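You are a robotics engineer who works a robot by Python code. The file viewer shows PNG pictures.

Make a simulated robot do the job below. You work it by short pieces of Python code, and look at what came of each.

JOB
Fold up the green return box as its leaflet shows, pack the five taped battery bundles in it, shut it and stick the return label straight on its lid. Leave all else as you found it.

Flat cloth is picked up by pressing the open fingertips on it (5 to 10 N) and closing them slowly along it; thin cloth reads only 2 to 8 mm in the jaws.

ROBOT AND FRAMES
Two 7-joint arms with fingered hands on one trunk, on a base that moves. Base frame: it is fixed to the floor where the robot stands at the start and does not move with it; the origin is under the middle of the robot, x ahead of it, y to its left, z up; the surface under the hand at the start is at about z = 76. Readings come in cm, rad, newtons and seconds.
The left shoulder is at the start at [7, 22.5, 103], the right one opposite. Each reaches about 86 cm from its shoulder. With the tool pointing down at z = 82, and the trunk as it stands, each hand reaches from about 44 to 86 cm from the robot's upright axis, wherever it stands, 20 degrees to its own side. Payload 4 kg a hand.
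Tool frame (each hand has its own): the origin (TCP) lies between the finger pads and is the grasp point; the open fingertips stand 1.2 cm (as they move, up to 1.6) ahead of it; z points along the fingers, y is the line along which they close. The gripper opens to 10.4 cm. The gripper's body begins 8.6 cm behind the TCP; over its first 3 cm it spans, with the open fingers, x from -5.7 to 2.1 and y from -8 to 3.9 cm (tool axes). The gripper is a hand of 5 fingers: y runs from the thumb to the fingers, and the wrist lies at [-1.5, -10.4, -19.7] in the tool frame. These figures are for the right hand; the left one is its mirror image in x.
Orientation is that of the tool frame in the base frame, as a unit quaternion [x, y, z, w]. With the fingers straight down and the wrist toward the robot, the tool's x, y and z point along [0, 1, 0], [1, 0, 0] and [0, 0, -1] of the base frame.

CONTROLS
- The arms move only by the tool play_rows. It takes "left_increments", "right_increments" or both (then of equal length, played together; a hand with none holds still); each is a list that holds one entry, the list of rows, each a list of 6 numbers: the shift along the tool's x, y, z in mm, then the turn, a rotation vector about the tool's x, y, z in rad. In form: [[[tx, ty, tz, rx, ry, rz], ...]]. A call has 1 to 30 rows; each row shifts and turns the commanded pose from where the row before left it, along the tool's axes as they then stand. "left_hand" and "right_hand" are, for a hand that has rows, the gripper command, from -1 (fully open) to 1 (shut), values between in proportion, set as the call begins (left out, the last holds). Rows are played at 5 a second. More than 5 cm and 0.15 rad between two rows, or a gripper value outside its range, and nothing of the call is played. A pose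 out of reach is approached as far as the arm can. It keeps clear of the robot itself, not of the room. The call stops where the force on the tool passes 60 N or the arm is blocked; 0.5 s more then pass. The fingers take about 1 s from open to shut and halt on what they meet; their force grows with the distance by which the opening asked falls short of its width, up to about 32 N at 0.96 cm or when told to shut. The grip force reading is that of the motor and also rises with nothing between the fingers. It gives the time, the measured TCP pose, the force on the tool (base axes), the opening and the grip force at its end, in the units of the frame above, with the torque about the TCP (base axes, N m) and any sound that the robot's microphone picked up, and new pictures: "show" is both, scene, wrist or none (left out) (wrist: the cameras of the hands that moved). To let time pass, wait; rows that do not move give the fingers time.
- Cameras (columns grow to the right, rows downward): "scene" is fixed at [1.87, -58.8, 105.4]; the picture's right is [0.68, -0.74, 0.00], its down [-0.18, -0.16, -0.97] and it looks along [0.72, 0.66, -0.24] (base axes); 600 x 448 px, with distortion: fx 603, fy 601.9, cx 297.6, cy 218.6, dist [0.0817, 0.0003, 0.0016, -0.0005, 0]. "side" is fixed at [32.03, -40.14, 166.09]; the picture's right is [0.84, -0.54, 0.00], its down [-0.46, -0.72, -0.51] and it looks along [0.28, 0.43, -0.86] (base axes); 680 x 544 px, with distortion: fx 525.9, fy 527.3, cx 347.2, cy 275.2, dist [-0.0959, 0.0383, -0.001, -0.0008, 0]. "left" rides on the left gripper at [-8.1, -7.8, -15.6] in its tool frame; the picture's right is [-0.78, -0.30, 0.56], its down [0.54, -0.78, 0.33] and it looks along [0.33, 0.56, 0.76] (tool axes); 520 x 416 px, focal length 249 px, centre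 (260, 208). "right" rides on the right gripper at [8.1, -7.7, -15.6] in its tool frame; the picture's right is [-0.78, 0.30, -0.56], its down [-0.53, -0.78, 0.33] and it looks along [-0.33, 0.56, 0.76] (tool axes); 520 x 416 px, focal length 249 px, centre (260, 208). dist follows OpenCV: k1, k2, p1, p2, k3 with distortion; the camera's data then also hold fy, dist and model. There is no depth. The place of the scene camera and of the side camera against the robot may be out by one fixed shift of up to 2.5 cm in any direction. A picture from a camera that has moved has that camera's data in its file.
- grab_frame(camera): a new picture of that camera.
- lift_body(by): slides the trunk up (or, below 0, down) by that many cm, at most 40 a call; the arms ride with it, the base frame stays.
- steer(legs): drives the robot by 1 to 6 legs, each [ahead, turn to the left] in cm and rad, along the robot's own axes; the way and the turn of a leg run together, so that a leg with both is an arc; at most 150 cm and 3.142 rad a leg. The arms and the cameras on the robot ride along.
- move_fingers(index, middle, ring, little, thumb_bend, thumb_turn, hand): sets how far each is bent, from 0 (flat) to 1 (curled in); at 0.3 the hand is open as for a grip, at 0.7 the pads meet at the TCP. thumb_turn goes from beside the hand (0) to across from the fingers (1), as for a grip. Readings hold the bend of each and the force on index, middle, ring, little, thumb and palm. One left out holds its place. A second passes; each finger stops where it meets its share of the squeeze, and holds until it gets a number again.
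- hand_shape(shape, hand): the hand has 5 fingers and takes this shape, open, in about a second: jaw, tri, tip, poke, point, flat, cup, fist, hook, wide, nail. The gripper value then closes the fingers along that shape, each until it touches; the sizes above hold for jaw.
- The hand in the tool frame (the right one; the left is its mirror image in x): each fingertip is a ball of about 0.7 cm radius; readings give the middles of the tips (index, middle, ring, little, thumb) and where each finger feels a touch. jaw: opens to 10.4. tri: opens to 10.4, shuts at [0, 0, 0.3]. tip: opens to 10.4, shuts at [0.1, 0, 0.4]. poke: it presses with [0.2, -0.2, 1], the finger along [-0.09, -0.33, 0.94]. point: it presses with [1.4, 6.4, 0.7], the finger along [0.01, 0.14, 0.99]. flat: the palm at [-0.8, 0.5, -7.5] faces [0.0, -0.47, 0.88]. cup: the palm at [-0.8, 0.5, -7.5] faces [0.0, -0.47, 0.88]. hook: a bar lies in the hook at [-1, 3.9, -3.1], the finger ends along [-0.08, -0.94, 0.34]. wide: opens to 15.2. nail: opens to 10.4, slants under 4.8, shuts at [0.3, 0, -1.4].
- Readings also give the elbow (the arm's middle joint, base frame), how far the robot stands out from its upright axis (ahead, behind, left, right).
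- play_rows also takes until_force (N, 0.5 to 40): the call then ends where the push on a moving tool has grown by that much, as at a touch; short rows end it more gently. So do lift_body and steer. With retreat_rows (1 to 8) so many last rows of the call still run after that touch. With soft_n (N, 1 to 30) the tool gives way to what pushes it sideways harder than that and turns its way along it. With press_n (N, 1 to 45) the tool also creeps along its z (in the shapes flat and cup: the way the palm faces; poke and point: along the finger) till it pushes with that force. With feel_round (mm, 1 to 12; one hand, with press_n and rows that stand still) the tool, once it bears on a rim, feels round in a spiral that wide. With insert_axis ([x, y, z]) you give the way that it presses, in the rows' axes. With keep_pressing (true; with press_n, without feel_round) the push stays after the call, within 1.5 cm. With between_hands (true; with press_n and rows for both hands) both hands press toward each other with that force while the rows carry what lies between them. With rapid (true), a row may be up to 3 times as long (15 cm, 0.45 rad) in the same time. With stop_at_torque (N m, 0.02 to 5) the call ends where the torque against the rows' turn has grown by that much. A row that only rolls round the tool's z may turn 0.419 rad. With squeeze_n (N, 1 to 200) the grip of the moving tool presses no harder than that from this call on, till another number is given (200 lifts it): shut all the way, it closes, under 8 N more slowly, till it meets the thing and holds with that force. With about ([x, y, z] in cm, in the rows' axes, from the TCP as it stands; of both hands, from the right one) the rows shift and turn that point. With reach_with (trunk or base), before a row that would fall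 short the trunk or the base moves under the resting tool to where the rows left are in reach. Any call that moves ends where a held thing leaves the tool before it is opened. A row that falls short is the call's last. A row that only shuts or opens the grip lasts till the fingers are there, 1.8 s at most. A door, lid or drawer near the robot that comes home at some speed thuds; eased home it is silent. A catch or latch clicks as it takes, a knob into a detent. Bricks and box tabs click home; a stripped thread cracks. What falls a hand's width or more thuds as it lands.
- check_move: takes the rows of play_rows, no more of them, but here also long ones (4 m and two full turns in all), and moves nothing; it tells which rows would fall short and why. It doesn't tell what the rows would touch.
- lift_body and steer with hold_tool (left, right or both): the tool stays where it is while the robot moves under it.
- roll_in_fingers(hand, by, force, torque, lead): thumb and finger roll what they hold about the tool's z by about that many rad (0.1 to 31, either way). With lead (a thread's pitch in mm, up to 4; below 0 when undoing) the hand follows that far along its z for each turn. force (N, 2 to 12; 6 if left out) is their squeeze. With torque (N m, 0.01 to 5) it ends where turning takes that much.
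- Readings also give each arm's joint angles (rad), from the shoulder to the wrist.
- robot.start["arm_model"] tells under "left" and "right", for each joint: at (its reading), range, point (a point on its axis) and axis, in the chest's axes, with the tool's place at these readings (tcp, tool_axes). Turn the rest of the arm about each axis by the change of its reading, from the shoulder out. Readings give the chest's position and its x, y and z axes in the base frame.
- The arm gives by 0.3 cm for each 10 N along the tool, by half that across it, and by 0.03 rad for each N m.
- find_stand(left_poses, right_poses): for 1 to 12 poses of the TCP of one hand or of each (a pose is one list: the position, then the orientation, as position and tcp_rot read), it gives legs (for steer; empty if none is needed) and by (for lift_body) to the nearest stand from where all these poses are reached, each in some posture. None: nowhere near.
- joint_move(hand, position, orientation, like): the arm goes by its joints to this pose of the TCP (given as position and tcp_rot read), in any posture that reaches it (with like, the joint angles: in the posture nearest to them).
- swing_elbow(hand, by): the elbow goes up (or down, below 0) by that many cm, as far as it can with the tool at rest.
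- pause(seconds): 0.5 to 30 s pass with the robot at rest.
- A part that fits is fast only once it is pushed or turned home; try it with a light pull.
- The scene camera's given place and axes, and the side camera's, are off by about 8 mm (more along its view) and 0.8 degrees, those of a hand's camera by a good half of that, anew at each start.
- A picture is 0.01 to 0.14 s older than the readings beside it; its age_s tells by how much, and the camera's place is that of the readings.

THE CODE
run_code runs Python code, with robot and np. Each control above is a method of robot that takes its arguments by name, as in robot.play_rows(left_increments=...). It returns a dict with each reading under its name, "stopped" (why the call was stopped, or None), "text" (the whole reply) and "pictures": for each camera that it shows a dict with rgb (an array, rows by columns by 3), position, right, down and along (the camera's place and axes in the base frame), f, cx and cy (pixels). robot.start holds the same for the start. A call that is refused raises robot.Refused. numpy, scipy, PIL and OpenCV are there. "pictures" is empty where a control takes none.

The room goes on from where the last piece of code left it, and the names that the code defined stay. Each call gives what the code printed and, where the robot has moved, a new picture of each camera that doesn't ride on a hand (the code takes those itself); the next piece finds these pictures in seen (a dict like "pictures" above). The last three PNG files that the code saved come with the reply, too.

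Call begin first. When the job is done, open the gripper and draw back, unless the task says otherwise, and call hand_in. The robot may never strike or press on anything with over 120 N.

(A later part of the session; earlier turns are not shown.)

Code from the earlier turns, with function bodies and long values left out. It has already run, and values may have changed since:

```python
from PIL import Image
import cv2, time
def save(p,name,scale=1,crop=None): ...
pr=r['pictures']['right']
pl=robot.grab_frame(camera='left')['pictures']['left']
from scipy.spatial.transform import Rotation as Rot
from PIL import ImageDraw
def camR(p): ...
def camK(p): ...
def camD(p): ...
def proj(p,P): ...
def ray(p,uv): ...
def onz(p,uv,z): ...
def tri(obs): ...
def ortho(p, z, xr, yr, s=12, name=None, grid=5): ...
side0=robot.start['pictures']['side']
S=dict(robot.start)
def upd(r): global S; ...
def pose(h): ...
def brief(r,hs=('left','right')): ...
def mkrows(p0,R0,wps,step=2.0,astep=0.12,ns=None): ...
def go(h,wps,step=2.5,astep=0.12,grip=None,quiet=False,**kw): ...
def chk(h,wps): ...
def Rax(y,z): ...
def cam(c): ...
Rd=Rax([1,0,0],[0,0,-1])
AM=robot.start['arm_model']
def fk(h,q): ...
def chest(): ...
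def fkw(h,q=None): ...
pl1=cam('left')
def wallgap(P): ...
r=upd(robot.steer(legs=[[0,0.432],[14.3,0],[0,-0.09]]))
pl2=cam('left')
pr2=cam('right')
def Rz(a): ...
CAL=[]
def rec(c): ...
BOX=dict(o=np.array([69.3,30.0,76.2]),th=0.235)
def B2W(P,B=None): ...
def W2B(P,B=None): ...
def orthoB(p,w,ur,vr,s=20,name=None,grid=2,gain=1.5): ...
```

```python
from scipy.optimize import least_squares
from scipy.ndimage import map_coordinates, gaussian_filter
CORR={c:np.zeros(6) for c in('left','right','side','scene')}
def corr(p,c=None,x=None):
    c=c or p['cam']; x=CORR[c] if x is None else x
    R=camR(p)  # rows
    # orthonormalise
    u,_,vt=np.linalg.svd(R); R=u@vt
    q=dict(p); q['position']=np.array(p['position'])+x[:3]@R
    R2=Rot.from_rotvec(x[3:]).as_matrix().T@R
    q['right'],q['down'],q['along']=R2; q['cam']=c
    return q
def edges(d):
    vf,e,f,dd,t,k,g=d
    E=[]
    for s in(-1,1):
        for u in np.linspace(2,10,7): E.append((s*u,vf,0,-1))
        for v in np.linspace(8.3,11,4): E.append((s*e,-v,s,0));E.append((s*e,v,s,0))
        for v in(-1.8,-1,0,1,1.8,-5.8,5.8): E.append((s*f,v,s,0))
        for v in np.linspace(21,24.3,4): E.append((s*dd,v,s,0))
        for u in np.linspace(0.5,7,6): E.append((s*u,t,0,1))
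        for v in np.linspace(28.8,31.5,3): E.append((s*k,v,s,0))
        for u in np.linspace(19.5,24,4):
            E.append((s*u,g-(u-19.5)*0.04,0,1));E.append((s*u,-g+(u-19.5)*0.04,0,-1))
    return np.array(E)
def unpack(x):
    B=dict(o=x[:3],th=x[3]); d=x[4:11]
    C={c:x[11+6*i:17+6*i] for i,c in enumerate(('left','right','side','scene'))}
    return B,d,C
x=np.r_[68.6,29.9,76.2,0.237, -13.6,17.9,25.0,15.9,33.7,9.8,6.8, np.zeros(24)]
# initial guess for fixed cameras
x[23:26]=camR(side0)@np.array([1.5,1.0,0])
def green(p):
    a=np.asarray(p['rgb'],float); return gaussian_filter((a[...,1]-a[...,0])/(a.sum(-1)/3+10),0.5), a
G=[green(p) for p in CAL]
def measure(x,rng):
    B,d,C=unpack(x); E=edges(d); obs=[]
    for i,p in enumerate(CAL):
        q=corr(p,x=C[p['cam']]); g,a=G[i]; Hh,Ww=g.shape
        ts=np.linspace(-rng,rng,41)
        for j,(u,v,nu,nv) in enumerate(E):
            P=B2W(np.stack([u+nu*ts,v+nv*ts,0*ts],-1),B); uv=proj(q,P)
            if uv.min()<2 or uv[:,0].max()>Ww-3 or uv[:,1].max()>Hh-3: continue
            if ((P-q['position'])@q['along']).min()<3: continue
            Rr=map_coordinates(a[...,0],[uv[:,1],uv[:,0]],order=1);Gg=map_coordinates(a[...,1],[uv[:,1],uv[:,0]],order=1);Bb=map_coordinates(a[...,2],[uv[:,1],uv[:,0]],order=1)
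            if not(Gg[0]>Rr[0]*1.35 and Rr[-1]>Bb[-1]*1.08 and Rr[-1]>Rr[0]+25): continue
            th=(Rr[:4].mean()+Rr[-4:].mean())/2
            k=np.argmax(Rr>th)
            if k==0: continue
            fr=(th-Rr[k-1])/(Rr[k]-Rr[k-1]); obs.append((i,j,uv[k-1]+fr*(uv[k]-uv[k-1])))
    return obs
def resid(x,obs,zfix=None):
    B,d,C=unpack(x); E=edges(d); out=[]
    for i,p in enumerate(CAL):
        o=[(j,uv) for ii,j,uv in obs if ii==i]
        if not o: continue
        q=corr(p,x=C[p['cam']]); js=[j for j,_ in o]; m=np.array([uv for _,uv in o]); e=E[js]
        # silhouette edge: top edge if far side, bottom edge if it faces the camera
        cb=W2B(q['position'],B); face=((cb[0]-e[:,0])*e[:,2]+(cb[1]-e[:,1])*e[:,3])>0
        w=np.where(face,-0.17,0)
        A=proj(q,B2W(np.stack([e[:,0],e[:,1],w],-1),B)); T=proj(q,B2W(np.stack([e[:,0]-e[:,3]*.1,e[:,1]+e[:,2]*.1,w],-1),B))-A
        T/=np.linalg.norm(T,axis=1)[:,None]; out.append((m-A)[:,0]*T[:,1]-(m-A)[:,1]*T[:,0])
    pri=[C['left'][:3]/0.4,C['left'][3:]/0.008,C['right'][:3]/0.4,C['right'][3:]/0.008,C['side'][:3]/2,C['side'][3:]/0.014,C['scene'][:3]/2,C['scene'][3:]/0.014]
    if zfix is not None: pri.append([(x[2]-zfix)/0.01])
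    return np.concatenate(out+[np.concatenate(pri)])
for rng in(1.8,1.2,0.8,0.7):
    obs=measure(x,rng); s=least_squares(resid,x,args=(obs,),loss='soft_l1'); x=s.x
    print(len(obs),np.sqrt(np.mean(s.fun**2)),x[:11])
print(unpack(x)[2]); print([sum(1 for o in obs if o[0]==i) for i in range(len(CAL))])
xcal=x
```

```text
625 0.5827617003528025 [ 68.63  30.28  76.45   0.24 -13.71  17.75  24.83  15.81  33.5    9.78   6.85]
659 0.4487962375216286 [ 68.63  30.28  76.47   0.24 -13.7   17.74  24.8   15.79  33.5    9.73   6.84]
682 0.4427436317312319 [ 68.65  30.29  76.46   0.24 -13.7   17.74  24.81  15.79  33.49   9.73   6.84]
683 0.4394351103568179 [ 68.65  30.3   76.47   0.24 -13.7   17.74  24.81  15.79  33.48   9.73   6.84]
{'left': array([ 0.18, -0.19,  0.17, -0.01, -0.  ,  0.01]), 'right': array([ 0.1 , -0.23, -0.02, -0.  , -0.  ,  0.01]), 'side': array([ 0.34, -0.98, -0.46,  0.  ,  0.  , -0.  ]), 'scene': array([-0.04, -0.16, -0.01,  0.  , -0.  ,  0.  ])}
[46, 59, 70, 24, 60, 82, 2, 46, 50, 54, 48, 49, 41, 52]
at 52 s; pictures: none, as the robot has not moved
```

```python
B,d,C=unpack(xcal); BOX=dict(o=B['o'].copy(),th=float(B['th'])); print(BOX, '%.4f'%BOX['th'])
for c in C: CORR[c]=C[c].copy()
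def cam(c):
    p=dict(robot.grab_frame(camera=c)['pictures'][c]); p['cam']=c; q=corr(p); q['raw']=p; return q
st=[]
for i in (7,8,9,10,11,12,13,1,2,4):
    a=np.asarray(orthoB(corr(CAL[i]),0,(-26,26),(-15,35),25,grid=0,gain=1)).astype(float)
    st.append(a)
st=np.array(st)
ok=((st[...,1]>st[...,0]*1.25)&(st[...,1]>st[...,2]*1.05)&(st[...,1]>35))|((st[...,0]>st[...,2]*1.08)&(st[...,0]>70))
avg=(st*ok[...,None]).sum(0)/np.maximum(ok.sum(0),1)[...,None]
Image.fromarray(np.clip(avg*1.8,0,255).astype(np.uint8)).save('o1.png')
from scipy.signal import find_peaks
from scipy.ndimage import gaussian_filter1d
def prof(a,off,sg):
    hp=gaussian_filter1d(a,1.5)-gaussian_filter1d(a,10); pk,pp=find_peaks(-hp,height=0.5)
    return [(round(off+sg*k/25,2),round(h,1)) for k,h in zip(pk,pp['peak_heights'])]
g=avg[...,1]
print('v',prof(g[:,(26-8)*25:(26+8)*25].mean(1),35,-1))
for v0,v1 in[(-2,2),(-12.5,-8.5),(8.5,12.5),(17,24)]:
    print(v0,prof(g[int((35-v1)*25):int((35-v0)*25)].mean(0),-26,1))
```

```text
{'o': array([68.65, 30.3 , 76.47]), 'th': 0.23538537357501327} 0.2354
v [(np.float64(33.24), np.float64(12.3)), (np.float64(27.56), np.float64(2.6)), (np.float64(13.6), np.float64(3.5)), (np.float64(7.12), np.float64(3.8)), (np.float64(-7.16), np.float64(3.0)), (np.float64(-12.6), np.float64(1.2)), (np.float64(-13.6), np.float64(13.1))]
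-2 [(np.float64(-24.64), np.float64(14.5)), (np.float64(-22.24), np.float64(0.6)), (np.float64(-20.68), np.float64(0.6)), (np.float64(-18.48), np.float64(2.0)), (np.float64(-17.8), np.float64(2.1)), (np.float64(-15.0), np.float64(0.6)), (np.float64(-14.2), np.float64(0.7)), (np.float64(-12.68), np.float64(0.6)), (np.float64(-11.2), np.float64(2.9)), (np.float64(-9.44), np.float64(0.7)), (np.float64(-7.92), np.float64(0.7)), (np.float64(-7.16), np.float64(0.6)), (np.float64(-6.44), np.float64(0.5)), (np.float64(-5.64), np.float64(0.7)), (np.float64(-4.88), np.float64(0.8)), (np.float64(-4.08), np.float64(0.5)), (np.float64(-3.32), np.float64(0.8)), (np.float64(-2.56), np.float64(0.7)), (np.float64(-1.76), np.float64(1.0)), (np.float64(-1.0), np.float64(0.8)), (np.float64(-0.24), np.float64(0.8)), (np.float64(0.52), np.float64(0.7)), (np.float64(1.28), np.float64(0.8)), (np.float64(2.08), np.float64(0.8)), (np.float64(2.8), np.float64(0.7)), (np.float64(3.6), np.float64(0.8)), (np.float64(4.32), np.float64(0.8)), (np.float64(5.12), np.float64(0.7)), (np.float64(5.88), np.float64(0.9)), (np.float64(6.64), np.float64(0.6)), (np.float64(7.4), np.float64(0.7)), (np.float64(8.16), np.float64(0.8)), (np.float64(8.92), np.float64(0.7)), (np.float64(9.68), np.float64(1.1)), (np.float64(10.44), np.float64(0.6)), (np.float64(11.36), np.float64(3.9)), (np.float64(12.56), np.float64(0.8)), (np.float64(13.36), np.float64(0.9)), (np.float64(14.08), np.float64(0.6)), (np.float64(14.88), np.float64(0.8)), (np.float64(15.64), np.float64(0.5)), (np.float64(16.4), np.float64(0.8)), (np.float64(17.88), np.float64(3.2)), (np.float64(18.56), np.float64(3.2)), (np.float64(19.88), np.float64(0.8)), (np.float64(20.64), np.float64(0.9)), (np.float64(21.4), np.float64(0.6)), (np.float64(22.2), np.float64(0.7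)), (np.float64(22.92), np.float64(0.9)), (np.float64(23.72), np.float64(0.7)), (np.float64(24.64), np.float64(18.7))]
-12.5 [(np.float64(-25.04), np.float64(1.7)), (np.float64(-24.8), np.float64(1.3)), (np.float64(-23.76), np.float64(1.1)), (np.float64(-23.2), np.float64(1.2)), (np.float64(-21.4), np.float64(1.0)), (np.float64(-21.08), np.float64(0.8)), (np.float64(-17.52), np.float64(6.4)), (np.float64(-16.04), np.float64(0.6)), (np.float64(-14.48), np.float64(0.5)), (np.float64(-10.92), np.float64(2.4)), (np.float64(-9.72), np.float64(0.6)), (np.float64(-8.96), np.float64(0.6)), (np.float64(-7.44), np.float64(0.7)), (np.float64(-6.68), np.float64(0.8)), (np.float64(-5.88), np.float64(0.6)), (np.float64(-3.56), np.float64(0.7)), (np.float64(-2.8), np.float64(0.6)), (np.float64(-2.0), np.float64(0.5)), (np.float64(-1.28), np.float64(0.6)), (np.float64(-0.48), np.float64(0.7)), (np.float64(0.28), np.float64(0.6)), (np.float64(1.04), np.float64(0.6)), (np.float64(1.8), np.float64(0.6)), (np.float64(2.56), np.float64(0.6)), (np.float64(3.32), np.float64(0.7)), (np.float64(4.08), np.float64(0.8)), (np.float64(4.84), np.float64(0.6)), (np.float64(5.6), np.float64(0.5)), (np.float64(6.36), np.float64(0.6)), (np.float64(7.16), np.float64(0.7)), (np.float64(7.92), np.float64(0.7)), (np.float64(8.68), np.float64(0.6)), (np.float64(9.44), np.float64(0.6)), (np.float64(11.04), np.float64(3.0)), (np.float64(13.04), np.float64(0.8)), (np.float64(13.8), np.float64(0.9)), (np.float64(14.6), np.float64(0.6)), (np.float64(15.32), np.float64(0.7)), (np.float64(16.12), np.float64(0.6)), (np.float64(16.88), np.float64(2.1)), (np.float64(17.56), np.float64(11.7)), (np.float64(23.08), np.float64(2.5)), (np.float64(23.6), np.float64(1.3)), (np.float64(24.24), np.float64(6.1))]
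8.5 [(np.float64(-23.28), np.float64(1.9)), (np.float64(-20.08), np.float64(0.6)), (np.float64(-17.56), np.float64(12.5)), (np.float64(-16.24), np.float64(0.9)), (np.float64(-13.84), np.float64(0.5)), (np.float64(-10.92), np.float64(3.2)), (np.float64(-9.48), np.float64(0.7)), (np.float64(-8.72), np.float64(0.7)), (np.float64(-7.96), np.float64(0.7)), (np.float64(-7.24), np.float64(0.5)), (np.float64(-6.52), np.float64(0.7)), (np.float64(-5.68), np.float64(0.6)), (np.float64(-4.92), np.float64(0.5)), (np.float64(-4.12), np.float64(0.6)), (np.float64(-2.48), np.float64(1.1)), (np.float64(-1.08), np.float64(0.5)), (np.float64(-0.32), np.float64(0.6)), (np.float64(0.44), np.float64(0.7)), (np.float64(1.2), np.float64(0.7)), (np.float64(1.96), np.float64(0.5)), (np.float64(2.76), np.float64(0.7)), (np.float64(3.48), np.float64(0.7)), (np.float64(4.28), np.float64(0.8)), (np.float64(5.04), np.float64(0.6)), (np.float64(8.08), np.float64(0.8)), (np.float64(8.84), np.float64(0.7)), (np.float64(11.04), np.float64(3.5)), (np.float64(12.56), np.float64(0.6)), (np.float64(13.4), np.float64(0.7)), (np.float64(14.2), np.float64(1.0)), (np.float64(16.36), np.float64(1.2)), (np.float64(17.52), np.float64(11.1))]
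17 [(np.float64(-22.76), np.float64(0.5)), (np.float64(-20.36), np.float64(0.6)), (np.float64(-15.6), np.float64(7.9)), (np.float64(-14.32), np.float64(1.5)), (np.float64(-12.04), np.float64(0.8)), (np.float64(-10.08), np.float64(3.4)), (np.float64(-8.08), np.float64(0.6)), (np.float64(-7.36), np.float64(0.6)), (np.float64(-6.64), np.float64(0.6)), (np.float64(-4.32), np.float64(0.5)), (np.float64(-0.48), np.float64(0.5)), (np.float64(1.08), np.float64(0.6)), (np.float64(4.12), np.float64(0.5)), (np.float64(6.4), np.float64(0.5)), (np.float64(10.2), np.float64(3.4)), (np.float64(13.16), np.float64(0.5)), (np.float64(14.08), np.float64(0.7)), (np.float64(14.68), np.float64(0.9)), (np.float64(15.56), np.float64(6.6))]
at 52 s; pictures: o1.png
```

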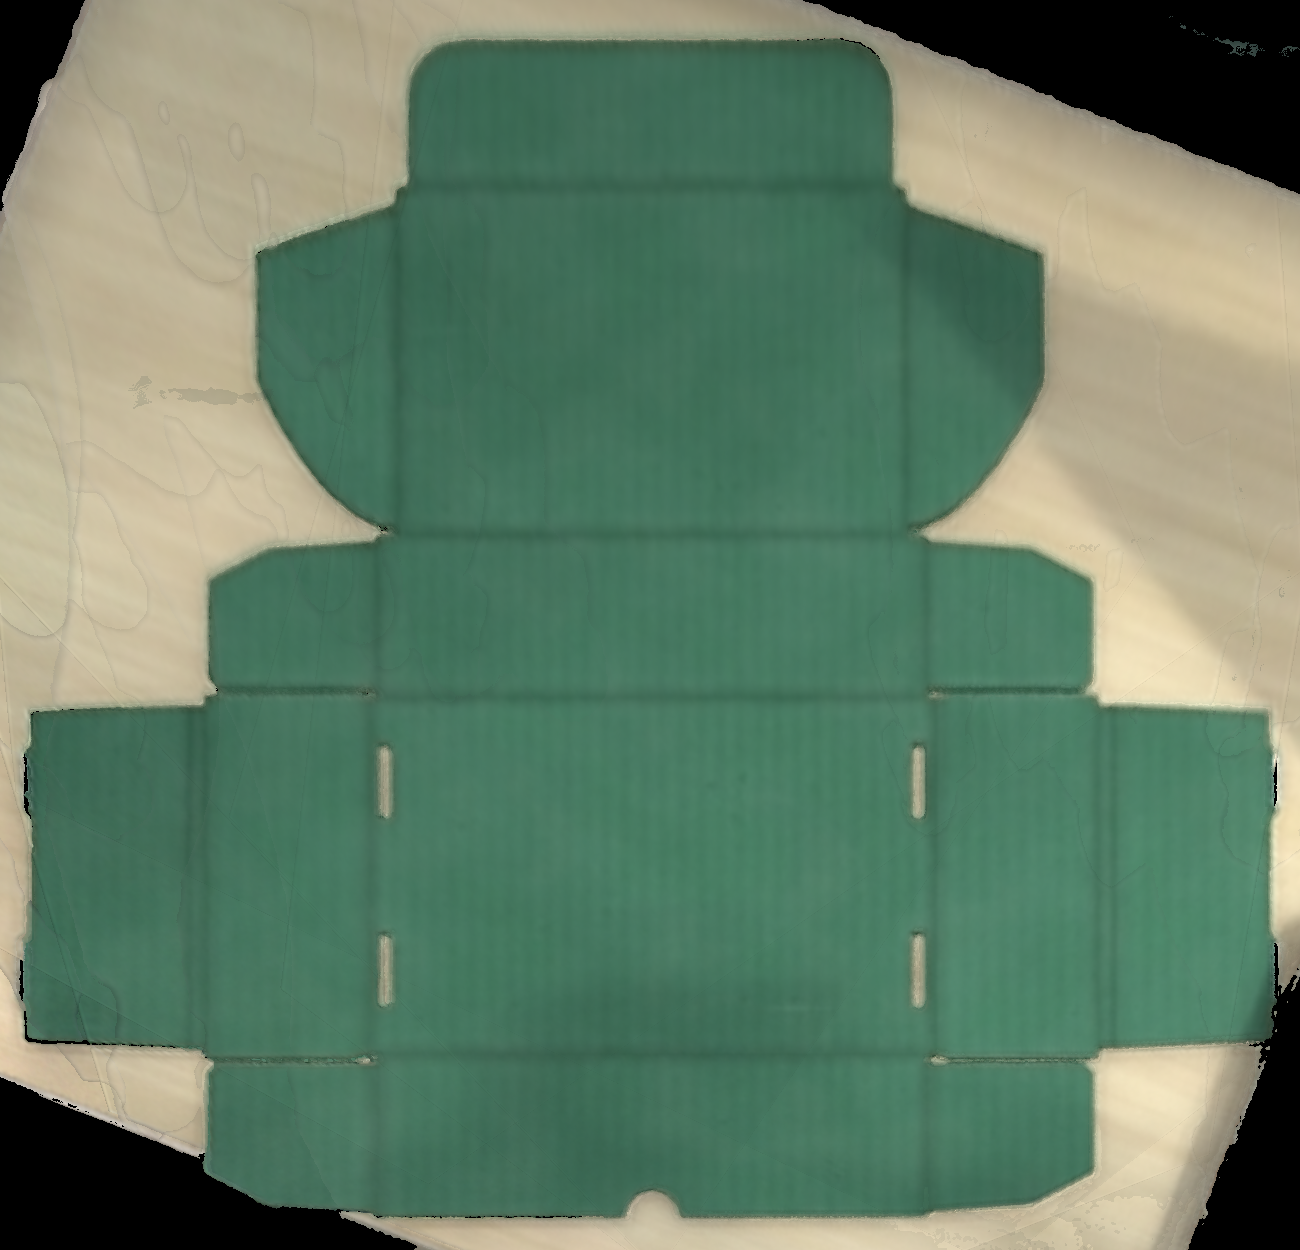

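```python
BOX['o']=B2W([0.06,0,0])
def Tm(R=None,t=(0,0,0)):
    M=np.eye(4); M[:3,3]=t
    if R is not None: M[:3,:3]=R.as_matrix()
    return M
def ap(M,P): P=np.asarray(P,float); return P@M[:3,:3].T+M[:3,3]
def hinge(parent,org,outdir,ang):
    # child frame: x along hinge, y outward, z = inner face normal ; org/outdir in the parent's plane
    y=np.array([outdir[0],outdir[1],0.]);z=np.array([0,0,1.]);x=np.cross(y,z)
    M=np.eye(4);M[:3,:3]=np.array([x,y,z]).T;M[:3,3]=[org[0],org[1],0]
    return parent@M@Tm(Rot.from_euler('x',np.radians(ang)))
ANG=dict(F=0,K=0,eFL=0,eFR=0,eKL=0,eKR=0,SL=0,SR=0,tL=0,tR=0,iL=0,iR=0,L=0,T=0,dL=0,dR=0)
def frames(A):
    I=Tm(t=(0,0,-0.08)); Fr={'base':I}
    Fr['F']=hinge(I,(0,-7.14),(0,-1),A['F']); Fr['K']=hinge(I,(0,7.14),(0,1),A['K'])
    Fr['eFR']=hinge(Fr['F'],(-10.98,0),(-1,0),A['eFR']); Fr['eFL']=hinge(Fr['F'],(10.98,0),(1,0),A['eFL'])
    Fr['eKR']=hinge(Fr['K'],(10.98,0),(1,0),A['eKR']); Fr['eKL']=hinge(Fr['K'],(-10.98,0),(-1,0),A['eKL'])
    for s,n in((1,'R'),(-1,'L')):
        Fr['S'+n]=hinge(I,(s*11.28,0),(s,0),A['S'+n]); Fr['t'+n]=hinge(Fr['S'+n],(0,6.56),(0,1),A['t'+n]); Fr['i'+n]=hinge(Fr['t'+n],(0,0.68),(0,1),A['i'+n])
    Fr['L']=hinge(Fr['K'],(0,6.46),(0,1),A['L']); Fr['T']=hinge(Fr['L'],(0,13.96),(0,1),A['T'])
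    Fr['dR']=hinge(Fr['L'],(10.14,0),(1,0),A['dR']); Fr['dL']=hinge(Fr['L'],(-10.14,0),(-1,0),A['dL'])
    return Fr
ear=np.array([(0.25,0),(0.25,6.4),(0.6,6.74),(4.65,6.74),(5.95,4.3),(6.2,0)])
dust=np.array([(0.15,0),(0.6,1.3),(2.0,2.8),(3.8,4.2),(6.2,5.62),(11.3,5.62),(13.25,0)])
mx=np.array([-1,1])
def rect(a,h,a2=None): a2=a2 or a; return np.array([(-a,0),(-a2,h),(a2,h),(a,0)])
POLY={'base':np.array([(-11.28,-7.14),(-11.28,7.14),(11.28,7.14),(11.28,-7.14)]),
 'F':np.array([(-10.98,0),(-10.98,6.52),(-1.1,6.52),(-0.78,5.74),(0,5.42),(0.78,5.74),(1.1,6.52),(10.98,6.52),(10.98,0)]),'K':rect(10.98,6.46),
 'eFR':ear,'eFL':ear*mx,'eKR':ear*mx,'eKL':ear,'L':rect(10.14,13.96),
 'T':np.array([(-9.7,0),(-9.7,4.1),(-9.17,5.37),(-7.9,5.9),(7.9,5.9),(9.17,5.37),(9.7,4.1),(9.7,0)]),'dR':dust*mx,'dL':dust}
for n in'LR': POLY['S'+n]=rect(7.14,6.56);POLY['t'+n]=rect(6.8,0.68);POLY['i'+n]=rect(6.8,6.26,6.55)
def panels(A):
    Fr=frames(A); return {k:ap(Fr[k],np.c_[POLY[k],np.zeros(len(POLY[k]))]) for k in POLY}
SLOTS=[np.array([(s*10.4,t*2.33,0),(s*10.9,t*2.33,0),(s*10.9,t*5.23,0),(s*10.4,t*5.23,0)]) for s in(-1,1) for t in(-1,1)]
def view(p,name=None,scale=2,crop=None,A=None,ov=True,gain=1.5,pts=None,B=None):
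    a=np.clip(np.asarray(p['rgb'],float)*gain,0,255).astype(np.uint8)
    crop=crop or (0,0,a.shape[1],a.shape[0]); a=a[crop[1]:crop[3],crop[0]:crop[2]]
    I=Image.fromarray(a).resize((int(a.shape[1]*scale),int(a.shape[0]*scale)),Image.BICUBIC); d=ImageDraw.Draw(I)
    f=lambda P:(proj(p,P)+0.5-crop[:2])*scale-0.5
    if ov:
        for P in list(panels(A or ANG).values())+SLOTS:
            P=B2W(np.vstack([P,P[:1]]),B)
            for i in range(len(P)-1):
                Q=np.linspace(P[i],P[i+1],max(2,int(np.linalg.norm(P[i]-P[i+1])*3)))
                Q=Q[(Q-p['position'])@p['along']>2]
                if len(Q):
                    for u in f(Q): d.point([tuple(u),tuple(u+[1,0])],fill=(255,255,0))
    if pts is not None:
        for u in f(np.array(pts)): d.ellipse([u[0]-3,u[1]-3,u[0]+3,u[1]+3],outline=(255,0,0))
    if name: I.save(name)
    return I
def RB(yaw=0,pitch=0,roll=0):
    # tool down, y along box v; yaw (deg, ccw), pitch>0: fingers tip forward, roll about heading
    return Rz(BOX['th']+np.radians(yaw))*Rot.from_euler('x',np.radians(roll))*Rot.from_euler('y',-np.radians(pitch))*Rd
def tipW(h,i=0):
    p,R=pose(h); return p+R.apply(S[h+'_fingertips'][i])
def tipB(h,i=0): return W2B(tipW(h,i))
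def at(Pb,R,off): return (B2W(Pb)-R.apply(off),R)
r=upd(robot.hand_shape(shape='poke',hand='left')); offL=np.array(S['left_fingertips'][0]); print(offL)
RL=RB(-60,10)
wp=[at((-7,4,10),RL,offL),at((-7,4,2),RL,offL)]
print(chk('left',wp))
```

```text
[-0.15  0.38  0.4 ]
left hand would fall short: row 1, 2 (row 1: joint 1, 2 at its end (1 is at the shoulder); short by 4.0 cm and 0.175 rad; another posture of the arm reaches the last pose; with reach_with the robot looks for a place from which the rows are in reach)
left fingertips at the last pose, as now bent (base frame): [[70.9, 37.9, 78.4], [70.7, 39.8, 82.8], [71.4, 41.3, 83.5], [72.4, 42.3, 84.1], [69.6, 38.2, 82.6]]
at 53 s; pictures: scene, side
```

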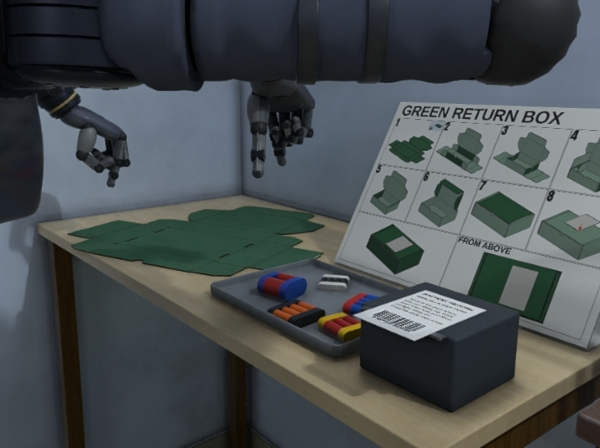

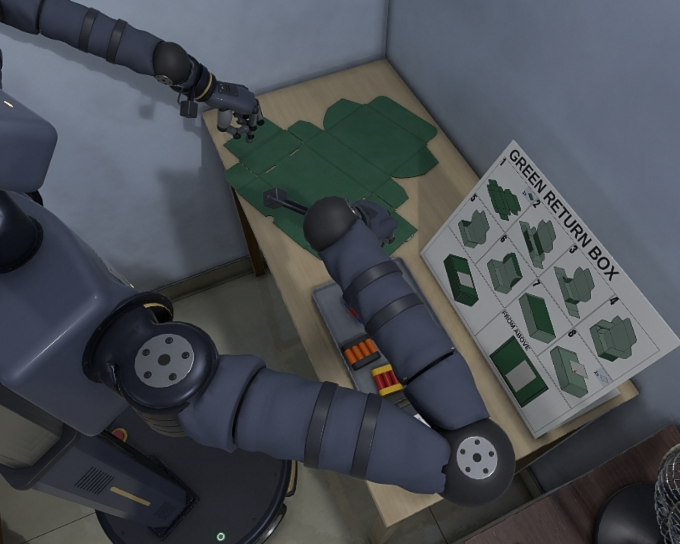

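```python
print(S['left_joint angles'],S['right_joint angles'])
def _rod(a,t):
    K=np.array([[0,-a[2],a[1]],[a[2],0,-a[0]],[-a[1],a[0],0]]); return np.eye(3)+np.sin(t)*K+(1-np.cos(t))*K@K
_AX={h:np.array(AM[h]['axis'])/np.linalg.norm(AM[h]['axis'],axis=1)[:,None] for h in AM}
_PT={h:np.array(AM[h]['point']) for h in AM}; _RG={h:np.array(AM[h]['range']) for h in AM}
def fkm(h,q):
    m=AM[h];R=np.eye(3);t=np.zeros(3);pts=np.zeros((7,3));axs=np.zeros((7,3))
    for i in range(7):
        pts[i]=R@_PT[h][i]+t;axs[i]=R@_AX[h][i];Ri=_rod(axs[i],q[i]-m['at'][i]);R=Ri@R;t=Ri@(t-pts[i])+pts[i]
    return R@m['tcp']+t,R@np.array(m['tool_axes']).T,pts,axs
def ik(h,p,R,q0,ch=None,it=60,center=0.0):
    c,Rc=ch or chest(); pt=Rc.inv().apply(np.array(p)-c); Rt=(Rc.inv()*R).as_matrix(); q=np.array(q0,float); rg=_RG[h]
    mid=rg.mean(1); half=(rg[:,1]-rg[:,0])/2
    for k in range(it):
        tcp,Rm,pts,axs=fkm(h,q); e=np.r_[(pt-tcp)/30,Rot.from_matrix(Rt@Rm.T).as_rotvec()]
        J=np.vstack([np.cross(axs,tcp-pts).T/30,axs.T]); Jp=J.T@np.linalg.inv(J@J.T+1e-4*np.eye(6))
        dq=Jp@e
        if center and k<it-8:
            g=-((q-mid)/half)**5/half; dq+=(np.eye(7)-Jp@J)@g*center
        elif np.linalg.norm(e)<1e-4: break
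        n=np.abs(dq).max()
        q=np.clip(q+dq*min(1,0.3/max(n,1e-9)),rg[:,0],rg[:,1])
    tcp,Rm,pts,axs=fkm(h,q); err=np.linalg.norm(pt-tcp)+30*np.linalg.norm(Rot.from_matrix(Rt@Rm.T).as_rotvec())
    return q,err,np.minimum(q-rg[:,0],rg[:,1]-q).min(),Rc.apply(pts)+c
def iks(h,p,R,ch=None,n=25,show=True):
    rs=np.random.RandomState(0); out=[]
    for i in range(n):
        q0=rs.uniform(_RG[h][:,0],_RG[h][:,1])*0.7+0.3*_RG[h].mean(1)
        q,e,m,pts=ik(h,p,R,q0,ch,center=0.6)
        if e<0.2 and not any(np.abs(q-o[0]).max()<0.3 for o in out): out.append((q,m,pts))
    out.sort(key=lambda o:-o[1])
    if show:
        for q,m,pts in out[:5]: print(h,q,'margin %.2f'%m,'elbow',pts[3],'wrist',pts[5],'wall',wallgap(pts[[3,5]]))
    return out
o=iks('left',*wp[0]); print(); o=iks('left',*wp[1])
print(); o=iks('right',*at((8,-15,1),RB(15,5),(0,-2.6,-1.5)))
```

```text
[-1.018, 2.344, 0.744, 1.95, 1.41, -0.473, 0.59] [1.517, 1.227, -1.353, 2.445, 1.131, -1.372, 1.084]
left [ 1.05  0.5  -0.81  1.25  1.47 -1.19 -0.7 ] margin 0.82 elbow [32.28 52.11 97.25] wrist [ 62.38  49.39 104.4 ] wall [17.97 17.08]
left [ 1.52  0.63 -1.7   1.25 -0.98  0.75  2.31] margin 0.69 elbow [ 32.39  55.8  109.32] wrist [ 62.38  49.39 104.4 ] wall [14.29 17.08]
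left [ 1.89 -0.38  2.43  1.25  1.82  1.31  1.08] margin 0.02 elbow [ 44.2   29.13 119.36] wrist [ 62.39  49.39 104.4 ] wall [39.37 17.08]

left [ 0.88  0.41 -0.68  1.16  1.35 -1.16 -0.85] margin 0.81 elbow [31.56 49.19 92.53] wrist [62.38 49.39 96.4 ] wall [20.95 17.08]
left [ 1.43  0.58 -1.81  1.16 -0.82  0.63  2.11] margin 0.75 elbow [ 33.48  54.59 106.53] wrist [62.38 49.39 96.4 ] wall [15.36 17.08]
left [ 0.96  0.48 -0.87  1.16 -1.64  1.06  2.31] margin 0.69 elbow [31.42 51.15 94.7 ] wrist [62.38 49.39 96.4 ] wall [19.03 17.08]
left [ 1.69 -0.38  2.36  1.16  1.95  1.28  1.01] margin 0.02 elbow [ 45.21  29.76 113.28] wrist [62.39 49.39 96.4 ] wall [38.62 17.08]

right [ 0.85  0.46 -1.35  2.03  0.24 -1.5   1.26] margin 0.48 elbow [ 53.46 -17.27  91.23] wrist [48.4  13.16 94.94] wall [84.34 54.73]
right [ 0.44  0.28 -0.9   2.03  0.01 -1.56  0.81] margin 0.45 elbow [ 43.86 -14.9   82.38] wrist [48.4  13.16 94.94] wall [83.13 54.73]
right [ 1.43  0.42 -1.96  2.04 -2.67  1.31 -1.36] margin 0.19 elbow [ 59.9  -13.64 105.68] wrist [48.4  13.16 94.94] wall [79.96 54.73]
at 53 s; pictures: none, as the robot has not moved
```

```python
p,R=pose('left'); o=iks('left',p,R)
q0=np.array(S['left_joint angles']); 
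c,Rc=chest(); print('shoulder gap',wallgap(fkw('left')[2][1]))
for q1,_,_ in o[:2]:
    for s in np.linspace(0,1,9):
        t,Rt,pts=fkw('left',q0+(q1-q0)*s); print(round(s,2),t,wallgap(pts[[3,5]]),wallgap(t))
    print()
r=upd(robot.swing_elbow(hand='left',by=-12)); brief(r,('left',)); print(S['left_joint angles'],S['left_elbow'],wallgap(S['left_elbow']))
```

```text
left [ 0.99  0.88 -0.93  1.95  1.12 -1.23  0.28] margin 0.56 elbow [22.3  59.04 99.63] wrist [ 48.5   44.49 107.8 ] wall [12.28 23.6 ]
left [ 1.54  0.98 -1.63  1.95 -1.87  0.89 -2.71] margin 0.29 elbow [ 22.36  61.1  110.18] wrist [ 48.5   44.49 107.8 ] wall [10.22 23.61]
left [-0.97  2.38  0.68  1.95  1.43 -0.42  0.6 ] margin 0.18 elbow [ 25.    57.41 123.49] wrist [ 48.5   44.49 107.8 ] wall [13.57 23.6 ]
shoulder gap [42.68]
0.0 [58.07 39.89 88.07] [12.94 23.68] [27.03]
0.12 [55.16 52.32 91.45] [12.14 16.47] [15.03]
0.25 [50.34 60.73 92.92] [12.02 11.4 ] [7.26]
0.38 [46.14 64.75 91.77] [12.16  8.51] [3.77]
0.5 [44.49 64.68 88.9 ] [12.23  7.67] [4.03]
0.62 [45.98 61.21 86.04] [12.11  8.78] [7.31]
0.75 [49.79 55.22 84.71] [11.87 11.82] [12.8]
0.88 [54.31 47.76 85.53] [11.79 16.8 ] [19.67]
1.0 [58.09 39.96 88.11] [12.28 23.6 ] [26.96]

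0.0 [58.07 39.89 88.07] [12.94 23.68] [27.03]
0.12 [59.52 54.76 95.61] [12.6  15.66] [12.09]
0.25 [ 57.46  63.55 102.31] [12.81 10.22] [3.61]
0.38 [ 55.26  65.35 105.33] [12.95  7.47] [2.09]
0.5 [ 54.85  60.7  104.69] [12.63  7.16] [6.75]
0.62 [ 55.47  51.55 101.51] [11.78  9.01] [15.76]
0.75 [55.53 41.93 96.43] [10.7  12.77] [25.31]
0.88 [55.54 37.13 90.59] [ 9.96 17.96] [30.07]
1.0 [58.09 39.96 88.11] [10.22 23.61] [26.96]

t 54.5 stopped: None {}
  left p [58.1  39.95 88.11] q [0.805, 0.594, 0.001, 0.001] F [-0.1, 0.2, 0.5] w 0.01 ff [0.0, 0.1, 0.0, 0.0, 0.0, 0.1]
[-1.152, 2.267, 0.927, 1.948, 1.367, -0.595, 0.548] [23.69, 59.36, 119.04] [11.79]
at 54 s; pictures: scene, side
```

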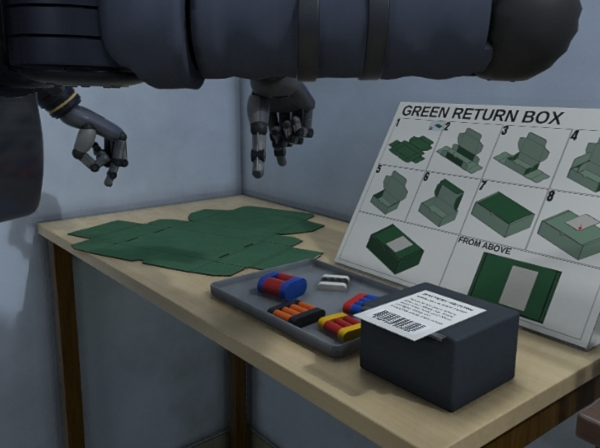

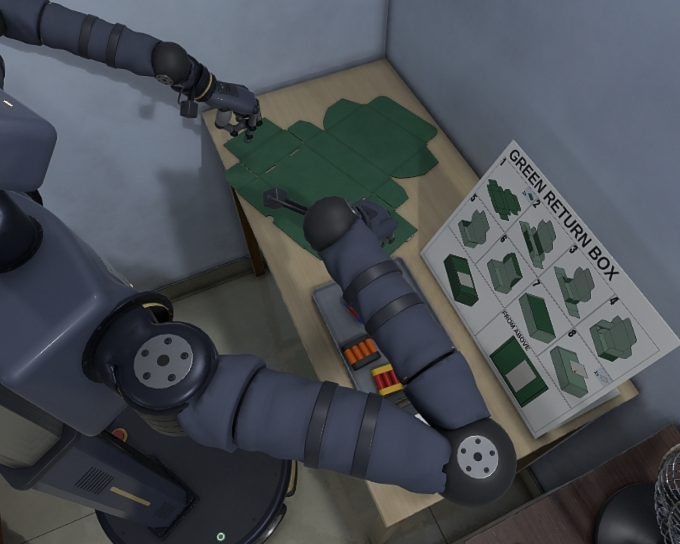

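```python
r=upd(robot.lift_body(by=4))
r=upd(robot.steer(legs=[[0,-0.3]])); print(S['robot x, y, heading'],r['stopped'])
p,R=pose('left'); o=iks('left',p,R,show=False); q1=o[0][0]; q0=np.array(S['left_joint angles']); print(q1)
g=[]
for s in np.linspace(0,1,9):
    t,Rt,pts=fkw('left',q0+(q1-q0)*s); g.append(min(wallgap(pts[[3,5]]).min(),wallgap(t)[0])); print(round(s,2),t,wallgap(pts[[3,5]]),wallgap(t))
if min(g)>10:
    r=upd(robot.joint_move(hand='left',position=list(map(float,p)),orientation=list(map(float,R.as_quat())),like=list(map(float,q1))))
    brief(r); print(S['left_joint angles'],S['left_elbow'])
```

```text
[13.13, 6.4, 0.045] None
[ 1.01  0.88 -0.95  1.94  1.12 -1.23  0.28]
0.0 [65.85 25.46 92.01] [15.13 34.44] [40.43]
0.12 [66.48 38.18 95.  ] [12.59 26.29] [27.72]
0.25 [64.24 47.72 96.41] [10.9  19.79] [18.52]
0.38 [61.32 52.87 95.32] [ 9.96 15.64] [13.76]
0.5 [59.72 53.29 92.51] [ 9.71 14.23] [13.53]
0.62 [60.24 49.44 89.71] [10.08 15.7 ] [17.29]
0.75 [62.32 42.47 88.49] [11.11 19.88] [23.96]
0.88 [64.62 33.92 89.45] [12.83 26.35] [32.18]
1.0 [66.04 25.44 92.09] [15.34 34.42] [40.43]
at 57 s; pictures: scene, side
```

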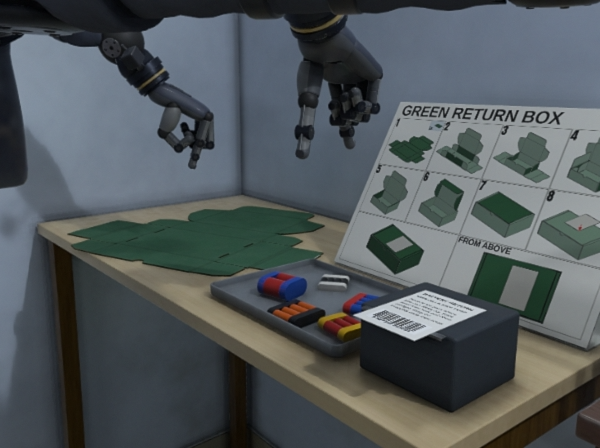

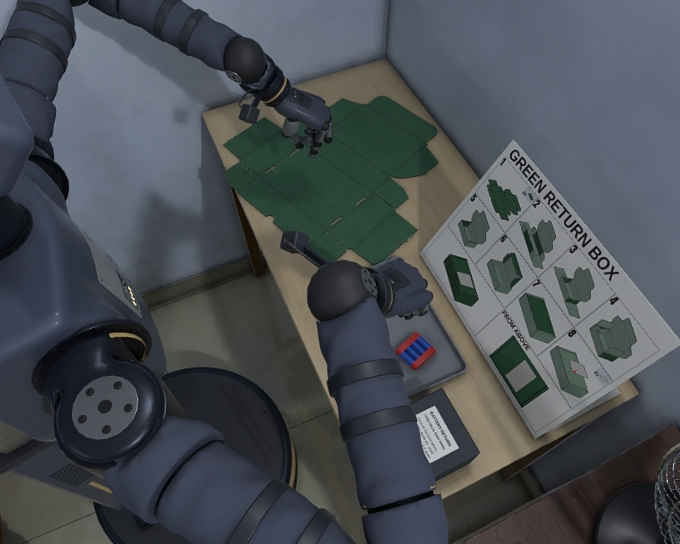

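```python
sd=corr(CAL[5]); l0=corr(CAL[0]); l1=corr(CAL[1])
print('table corners',onz(sd,(202,112),76.3),onz(sd,(386,59),76.3),onz(l0,(254,232),76.3),onz(l0,(221,68),76.3))
# room corner line
print(onz(sd,(388,57),76.3))
# skirting foot
for uv in[(60,342),(150,309),(245,276)]: P=onz(sd,uv,0); print(P,wallgap(P))
print(onz(sd,(387,531),76.3),onz(sd,(639,392),76.3))
save(side0,'a.png',3,(0,220,300,380))
```

```text
table corners [56.96 66.21 76.3 ] [108.03  58.6   76.3 ] [56.7  66.39 76.3 ] [108.03  59.08  76.3 ]
[109.    59.03  76.3 ]
[-13.28  75.95   0.  ] [-0.28]
[19.24 71.06  0.  ] [0.71]
[54.77 65.01  0.  ] [2.48]
[ 42.17 -37.05  76.3 ] [ 93.97 -43.42  76.3 ]
at 57 s; pictures: a.png
```

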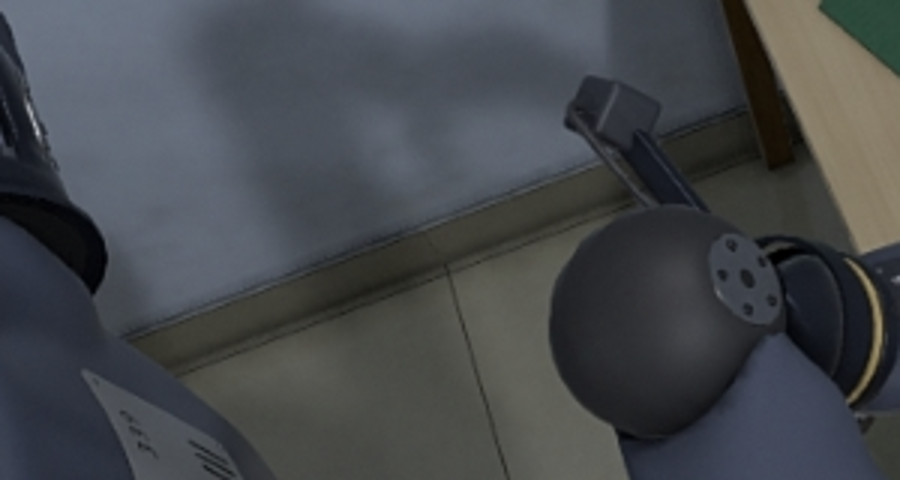

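```python
def wallgap(P):
    P=np.atleast_2d(P); return ((66.9-0.143*(P[:,0]-56.5))-P[:,1])*0.99
def backgap(P):
    P=np.atleast_2d(P); return ((108.5+0.14*(P[:,1]-59))-P[:,0])*0.99
def jmove(h,p,R,q):
    r=upd(robot.joint_move(hand=h,position=list(map(float,p)),orientation=list(map(float,R.as_quat())),like=list(map(float,q))))
    brief(r,(h,)); print(S[h+'_joint angles'],S[h+'_elbow']); return r
r=jmove('left',p,R,q1)
if not r['stopped']:
    r=upd(robot.steer(legs=[[0,0.3]])); print(S['robot x, y, heading'],r['stopped'],S['chest position'],S['left_elbow'])
    print(chk('left',wp))
```

```text
t 61.8 stopped: None {}
  left p [66.06 25.47 92.03] q [0.883, 0.47, 0.001, -0.004] F [-0.4, -0.2, -0.9] w 0.01 ff [0.0, 0.1, 0.0, 0.1, 0.1, 0.0]
[0.983, 0.862, -0.911, 1.944, 1.108, -1.257, 0.274] [37.47, 53.72, 103.19]
[12.99, 6.31, 0.344] None [13.24, 6.14, 114.92] [22.38, 58.96, 103.15]
every row is in reach
left fingertips at the last pose, as now bent (base frame): [[70.5, 38.1, 78.4], [70.5, 39.9, 83.3], [71.3, 41.3, 84.0], [72.1, 42.3, 84.7], [69.5, 38.7, 82.7]]
at 63 s; pictures: scene, side
```

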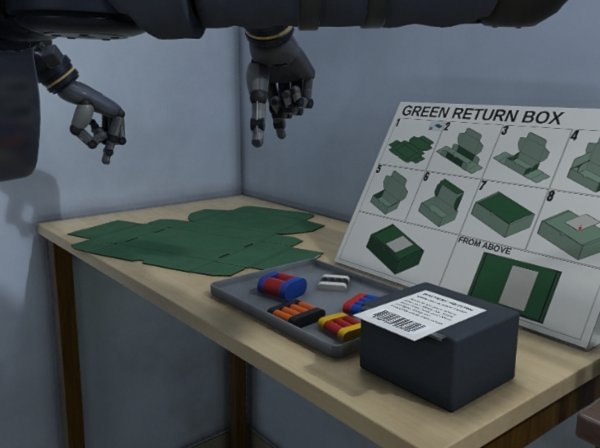

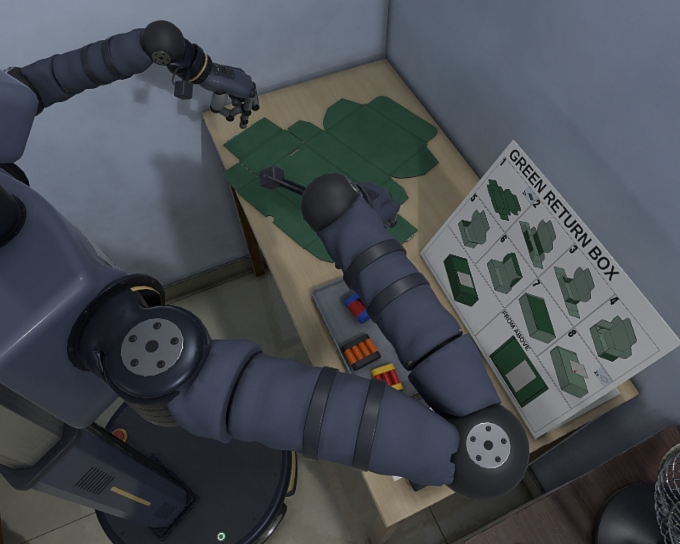

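```python
LF0=np.array([77.5,2.4,76.3]);LFa=np.array([71.6,-39.3,76.3])-LF0;LFb=np.array([14.9,-1.7,26.1])
def boxd(P,lo,hi): return np.linalg.norm(np.maximum(0,np.maximum(np.array(lo)-P,P-np.array(hi))),axis=-1)
def spheres(h,tcp,Rt,pts):
    sx=1 if h=='right' else -1
    C=[pts[1]+(pts[3]-pts[1])*s for s in(0.5,0.75,1)]+[pts[3]+(pts[5]-pts[3])*s for s in(0.25,0.5,0.75,1)]
    Rr=[6.5,6.5,7.6,6,5.5,5,5]
    C+=[tcp+Rt.apply([sx*8.1,-7.7,-16.6]),tcp+Rt.apply([-1.5*sx,-4.5,-12]),tcp+Rt.apply([-1.7*sx,-0.5,-7])];Rr+=[3,4,4]
    return np.array(C),np.array(Rr),['ua','ua','elbow','fa','fa','fa','wrist','cam','hand','hand']
def clear(h,q=None,other=True):
    C,Rr,nm=spheres(h,*fkw(h,q)); D={}
    D['wall']=wallgap(C)-Rr; D['back']=backgap(C)-Rr
    dx=np.maximum(0,(56.8+0.141*(C[:,1]-66.3))-C[:,0]); D['table']=np.hypot(dx,np.maximum(0,C[:,2]-76.3))-Rr
    D['tray']=boxd(C,(51,-23,76),(74,6.5,80.5))-Rr
    D['disp']=boxd(C,(44,-36,76),(62,-22.5,85))-Rr
    a=np.clip((C-LF0)@LFa/(LFa@LFa),0,1);b=np.clip((C-LF0)@LFb/(LFb@LFb),0,1)
    D['leaf']=np.linalg.norm(C-(LF0+a[:,None]*LFa+b[:,None]*LFb),axis=1)-Rr
    if other:
        o='left' if h=='right' else 'right'; C2,R2,n2=spheres(o,*fkw(o))
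        D['other']=(np.linalg.norm(C[:,None]-C2[None],axis=2)-R2[None]).min(1)-Rr
    return {k:(round(float(v.min()),1),nm[int(v.argmin())]) for k,v in D.items()}
def plan(h,wps,thr=4,q=None,start=None):
    q=np.array(S[h+'_joint angles']) if q is None else q; p,R=start or pose(h); worst={};mm=9;ee=0
    for p1,R1 in wps:
        R1=R1 or R; rv=(R.inv()*R1).as_rotvec(); n=max(1,int(np.linalg.norm(np.array(p1)-p)/3),int(np.linalg.norm(rv)/0.15))
        for k in range(1,n+1):
            q,e,m,pts=ik(h,p+(np.array(p1)-p)*k/n,R*Rot.from_rotvec(rv*k/n),q); mm=min(mm,m);ee=max(ee,e)
            for kk,v in clear(h,q).items():
                if kk not in worst or v[0]<worst[kk][0]: worst[kk]=v
        p,R=np.array(p1),R1
    print(' plan',h,'margin %.2f err %.2f'%(mm,ee),{k:v for k,v in worst.items() if v[0]<thr},'q',q,'elbow',pts[3])
    return q
def st(h,i=0):
    print(' ',h,'tipB',tipB(h,i),'F',S[h+'_contact_force'],'ff',S[h+'_finger forces'],'elbow',S[h+'_elbow'],{k:v for k,v in clear(h).items() if v[0]<4})
def mv(h,wps,i=0,**kw):
    r=go(h,wps,quiet=True,**kw)
    extra=[l for l in r['text'].split('\n') if not(l.startswith(('left_','right_','trunk travel','robot x','stands','chest','t:')) or 'joints allow' in l)]
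    if r['stopped'] or extra: print('  !',r['stopped'],extra)
    st(h,i); return r
offL=np.array(S['left_fingertips'][0]); print(offL)
wp=[at((-7,4,10),RL,offL),at((-7,4,2),RL,offL)]
plan('left',wp)
r=mv('left',wp)
r=mv('left',[at((-7,4,-0.3),RL,offL)],step=0.15,until_force=2.5)
print(r['text'])
```

```text
[-0.29 -0.02  0.2 ]
 plan left margin 0.71 err 0.00 {} q [ 0.94  0.44 -0.92  1.06  1.55 -0.98 -0.93] elbow [31.77 50.19 97.94]
  left tipB [-7.01  3.91  1.82] F [-1.0, -0.2, -0.2] ff [0.1, 0.0, 0.1, 0.0, 0.0, 0.0] elbow [31.52, 49.92, 97.34] {}
  ! stopped in row 11 (left hand): the force on the tool changed by as much as was asked; the commanded pose now lies on the row's line, as far along as the tool got ["stopped in row 11 (left hand): the force on the tool changed by as much as was asked; the commanded pose now lies on the row's line, as far along as the tool got"]
  left tipB [-7.24  3.83  0.8 ] F [0.4, -0.1, 0.0] ff [0.1, 0.1, 0.0, 0.0, 0.0, 0.0] elbow [31.44, 49.62, 96.86] {'table': (3.9, 'hand')}
t: 69.2
left_position: [70.95, 38.41, 77.38]
left_tcp_rot: [0.926, 0.369, 0.033, 0.08]
left_contact_force: [0.4, -0.1, 0.0]
left_moment: [-0.02, 0.02, 0.0]
left_grip_width: 0.01
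left_grasp_force: 0.1
left_shape: poke
left_bend: [0.71, 0.93, 0.95, 0.96, 1.0, 1.0]
left_finger forces: [0.1, 0.1, 0.0, 0.0, 0.0, 0.0]
left_fingertips: [[-0.34, -0.02, 0.11], [0.93, -0.36, -4.67], [2.53, -0.66, -5.47], [3.7, -0.8, -6.19], [-0.61, -0.26, -4.1]]
left_joint angles: [0.908, 0.422, -0.878, 1.033, 1.513, -0.991, -0.956]
left_elbow: [31.44, 49.62, 96.86]
right_position: [60.21, 0.23, 98.93]
right_tcp_rot: [0.507, 0.862, -0.002, -0.005]
right_contact_force: [-0.3, -0.5, 0.4]
right_moment: [-0.01, 0.0, -0.01]
right_grip_width: 9.9
right_grasp_force: 0.1
right_shape: nail
right_bend: [0.3, 0.93, 0.95, 0.96, 0.33, 0.97]
right_finger forces: [0.0, 0.0, 0.0, 0.0, 0.1, 0.1]
right_fingertips: [[-0.02, 5.81, 0.23], [-0.9, -0.28, -4.65], [-2.55, -0.68, -5.45], [-3.63, -0.75, -6.14], [-0.04, -5.79, 0.18]]
right_joint angles: [1.56, 1.229, -1.398, 2.443, 1.136, -1.36, 1.091]
right_elbow: [49.7, -36.81, 115.14]
left joints allow a turn about the tool's z of: [0.524, -2.967]
trunk travel left (down, up): [-64.3, 29.7]
robot x, y, heading: [12.99, 6.31, 0.344]
stands out: [71.3, 27.0, 42.5, 59.4]
chest position: [13.24, 6.21, 114.86]
chest axes: [[0.9415, 0.3371, -0.0001], [-0.3371, 0.9415, 0.0001], [0.0001, -0.0001, 1.0]]
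stopped in row 11 (left hand): the force on the tool changed by as much as was asked; the commanded pose now lies on the row's line, as far along as the tool got
at 69 s; pictures: scene, side
```

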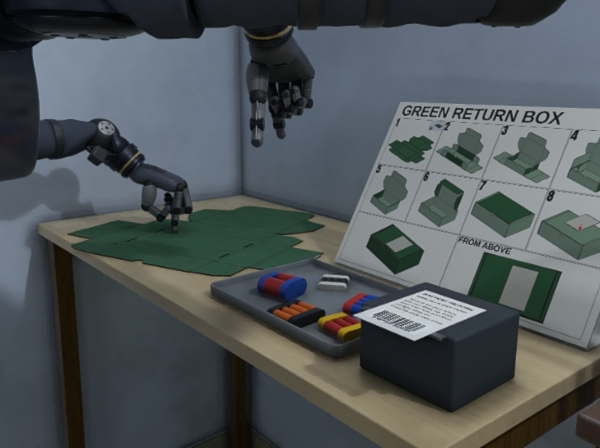

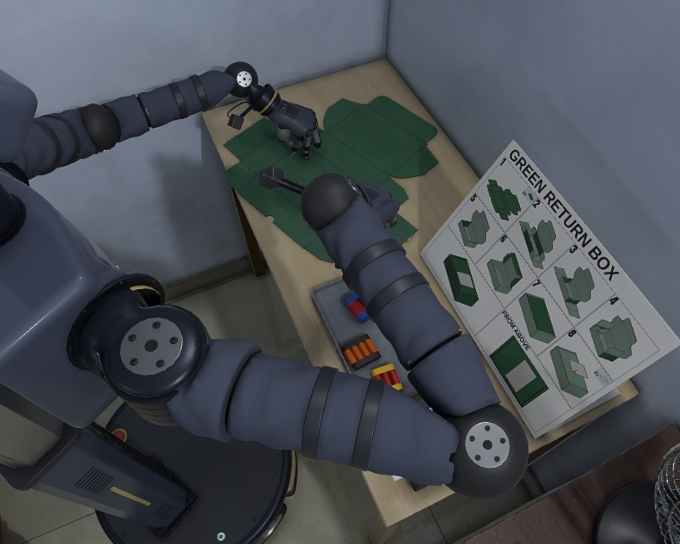

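```python
def hold(h,n=8,rows=6,axis=None):
    kw={}
    if axis is not None: kw['insert_axis']=[float(v) for v in pose(h)[1].inv().apply(axis)]
    r=upd(robot.play_rows(**{h+'_increments':[[[0]*6]*rows]},press_n=n,keep_pressing=True,**kw)); print('hold',r['stopped']); st(h); return r
r=hold('left',7,axis=(0,0,-1))
r=upd(robot.play_rows(right_increments=[[[0]*6]*4],right_hand=0.15))
print(S['right_fingertips'],S['right_grip_width'])
offT=np.array(S['right_fingertips'][4])
RR=RB(10,6)
wp=[at((8,-15.4,10),RR,offT),at((8,-15.4,2),RR,offT)]
plan('right',wp); print(chk('right',wp))
```

```text
hold None
  left tipB [-7.16  3.95  0.62] F [-1.1, 0.4, 8.5] ff [7.9, 0.1, 0.0, 0.0, 0.0, 0.0] elbow [31.67, 49.47, 97.13] {'table': (3.7, 'hand')}
[[0.13, 2.89, -1.3], [-0.9, -0.28, -4.65], [-2.55, -0.68, -5.45], [-3.69, -0.79, -6.09], [0.03, -2.91, -1.44]] 4.25
 plan right margin 0.07 err 0.00 {'table': (3.9, 'hand')} q [ 1.15  0.44 -1.77  1.99  0.31 -1.44  1.68] elbow [ 57.69 -14.98 102.1 ]
every row is in reach
right fingertips at the last pose, as now bent (base frame): [[60.7, 21.2, 78.9], [57.9, 18.9, 82.0], [58.1, 17.3, 82.7], [58.4, 16.1, 83.3], [55.4, 18.9, 78.5]]
at 74 s; pictures: scene, side
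```

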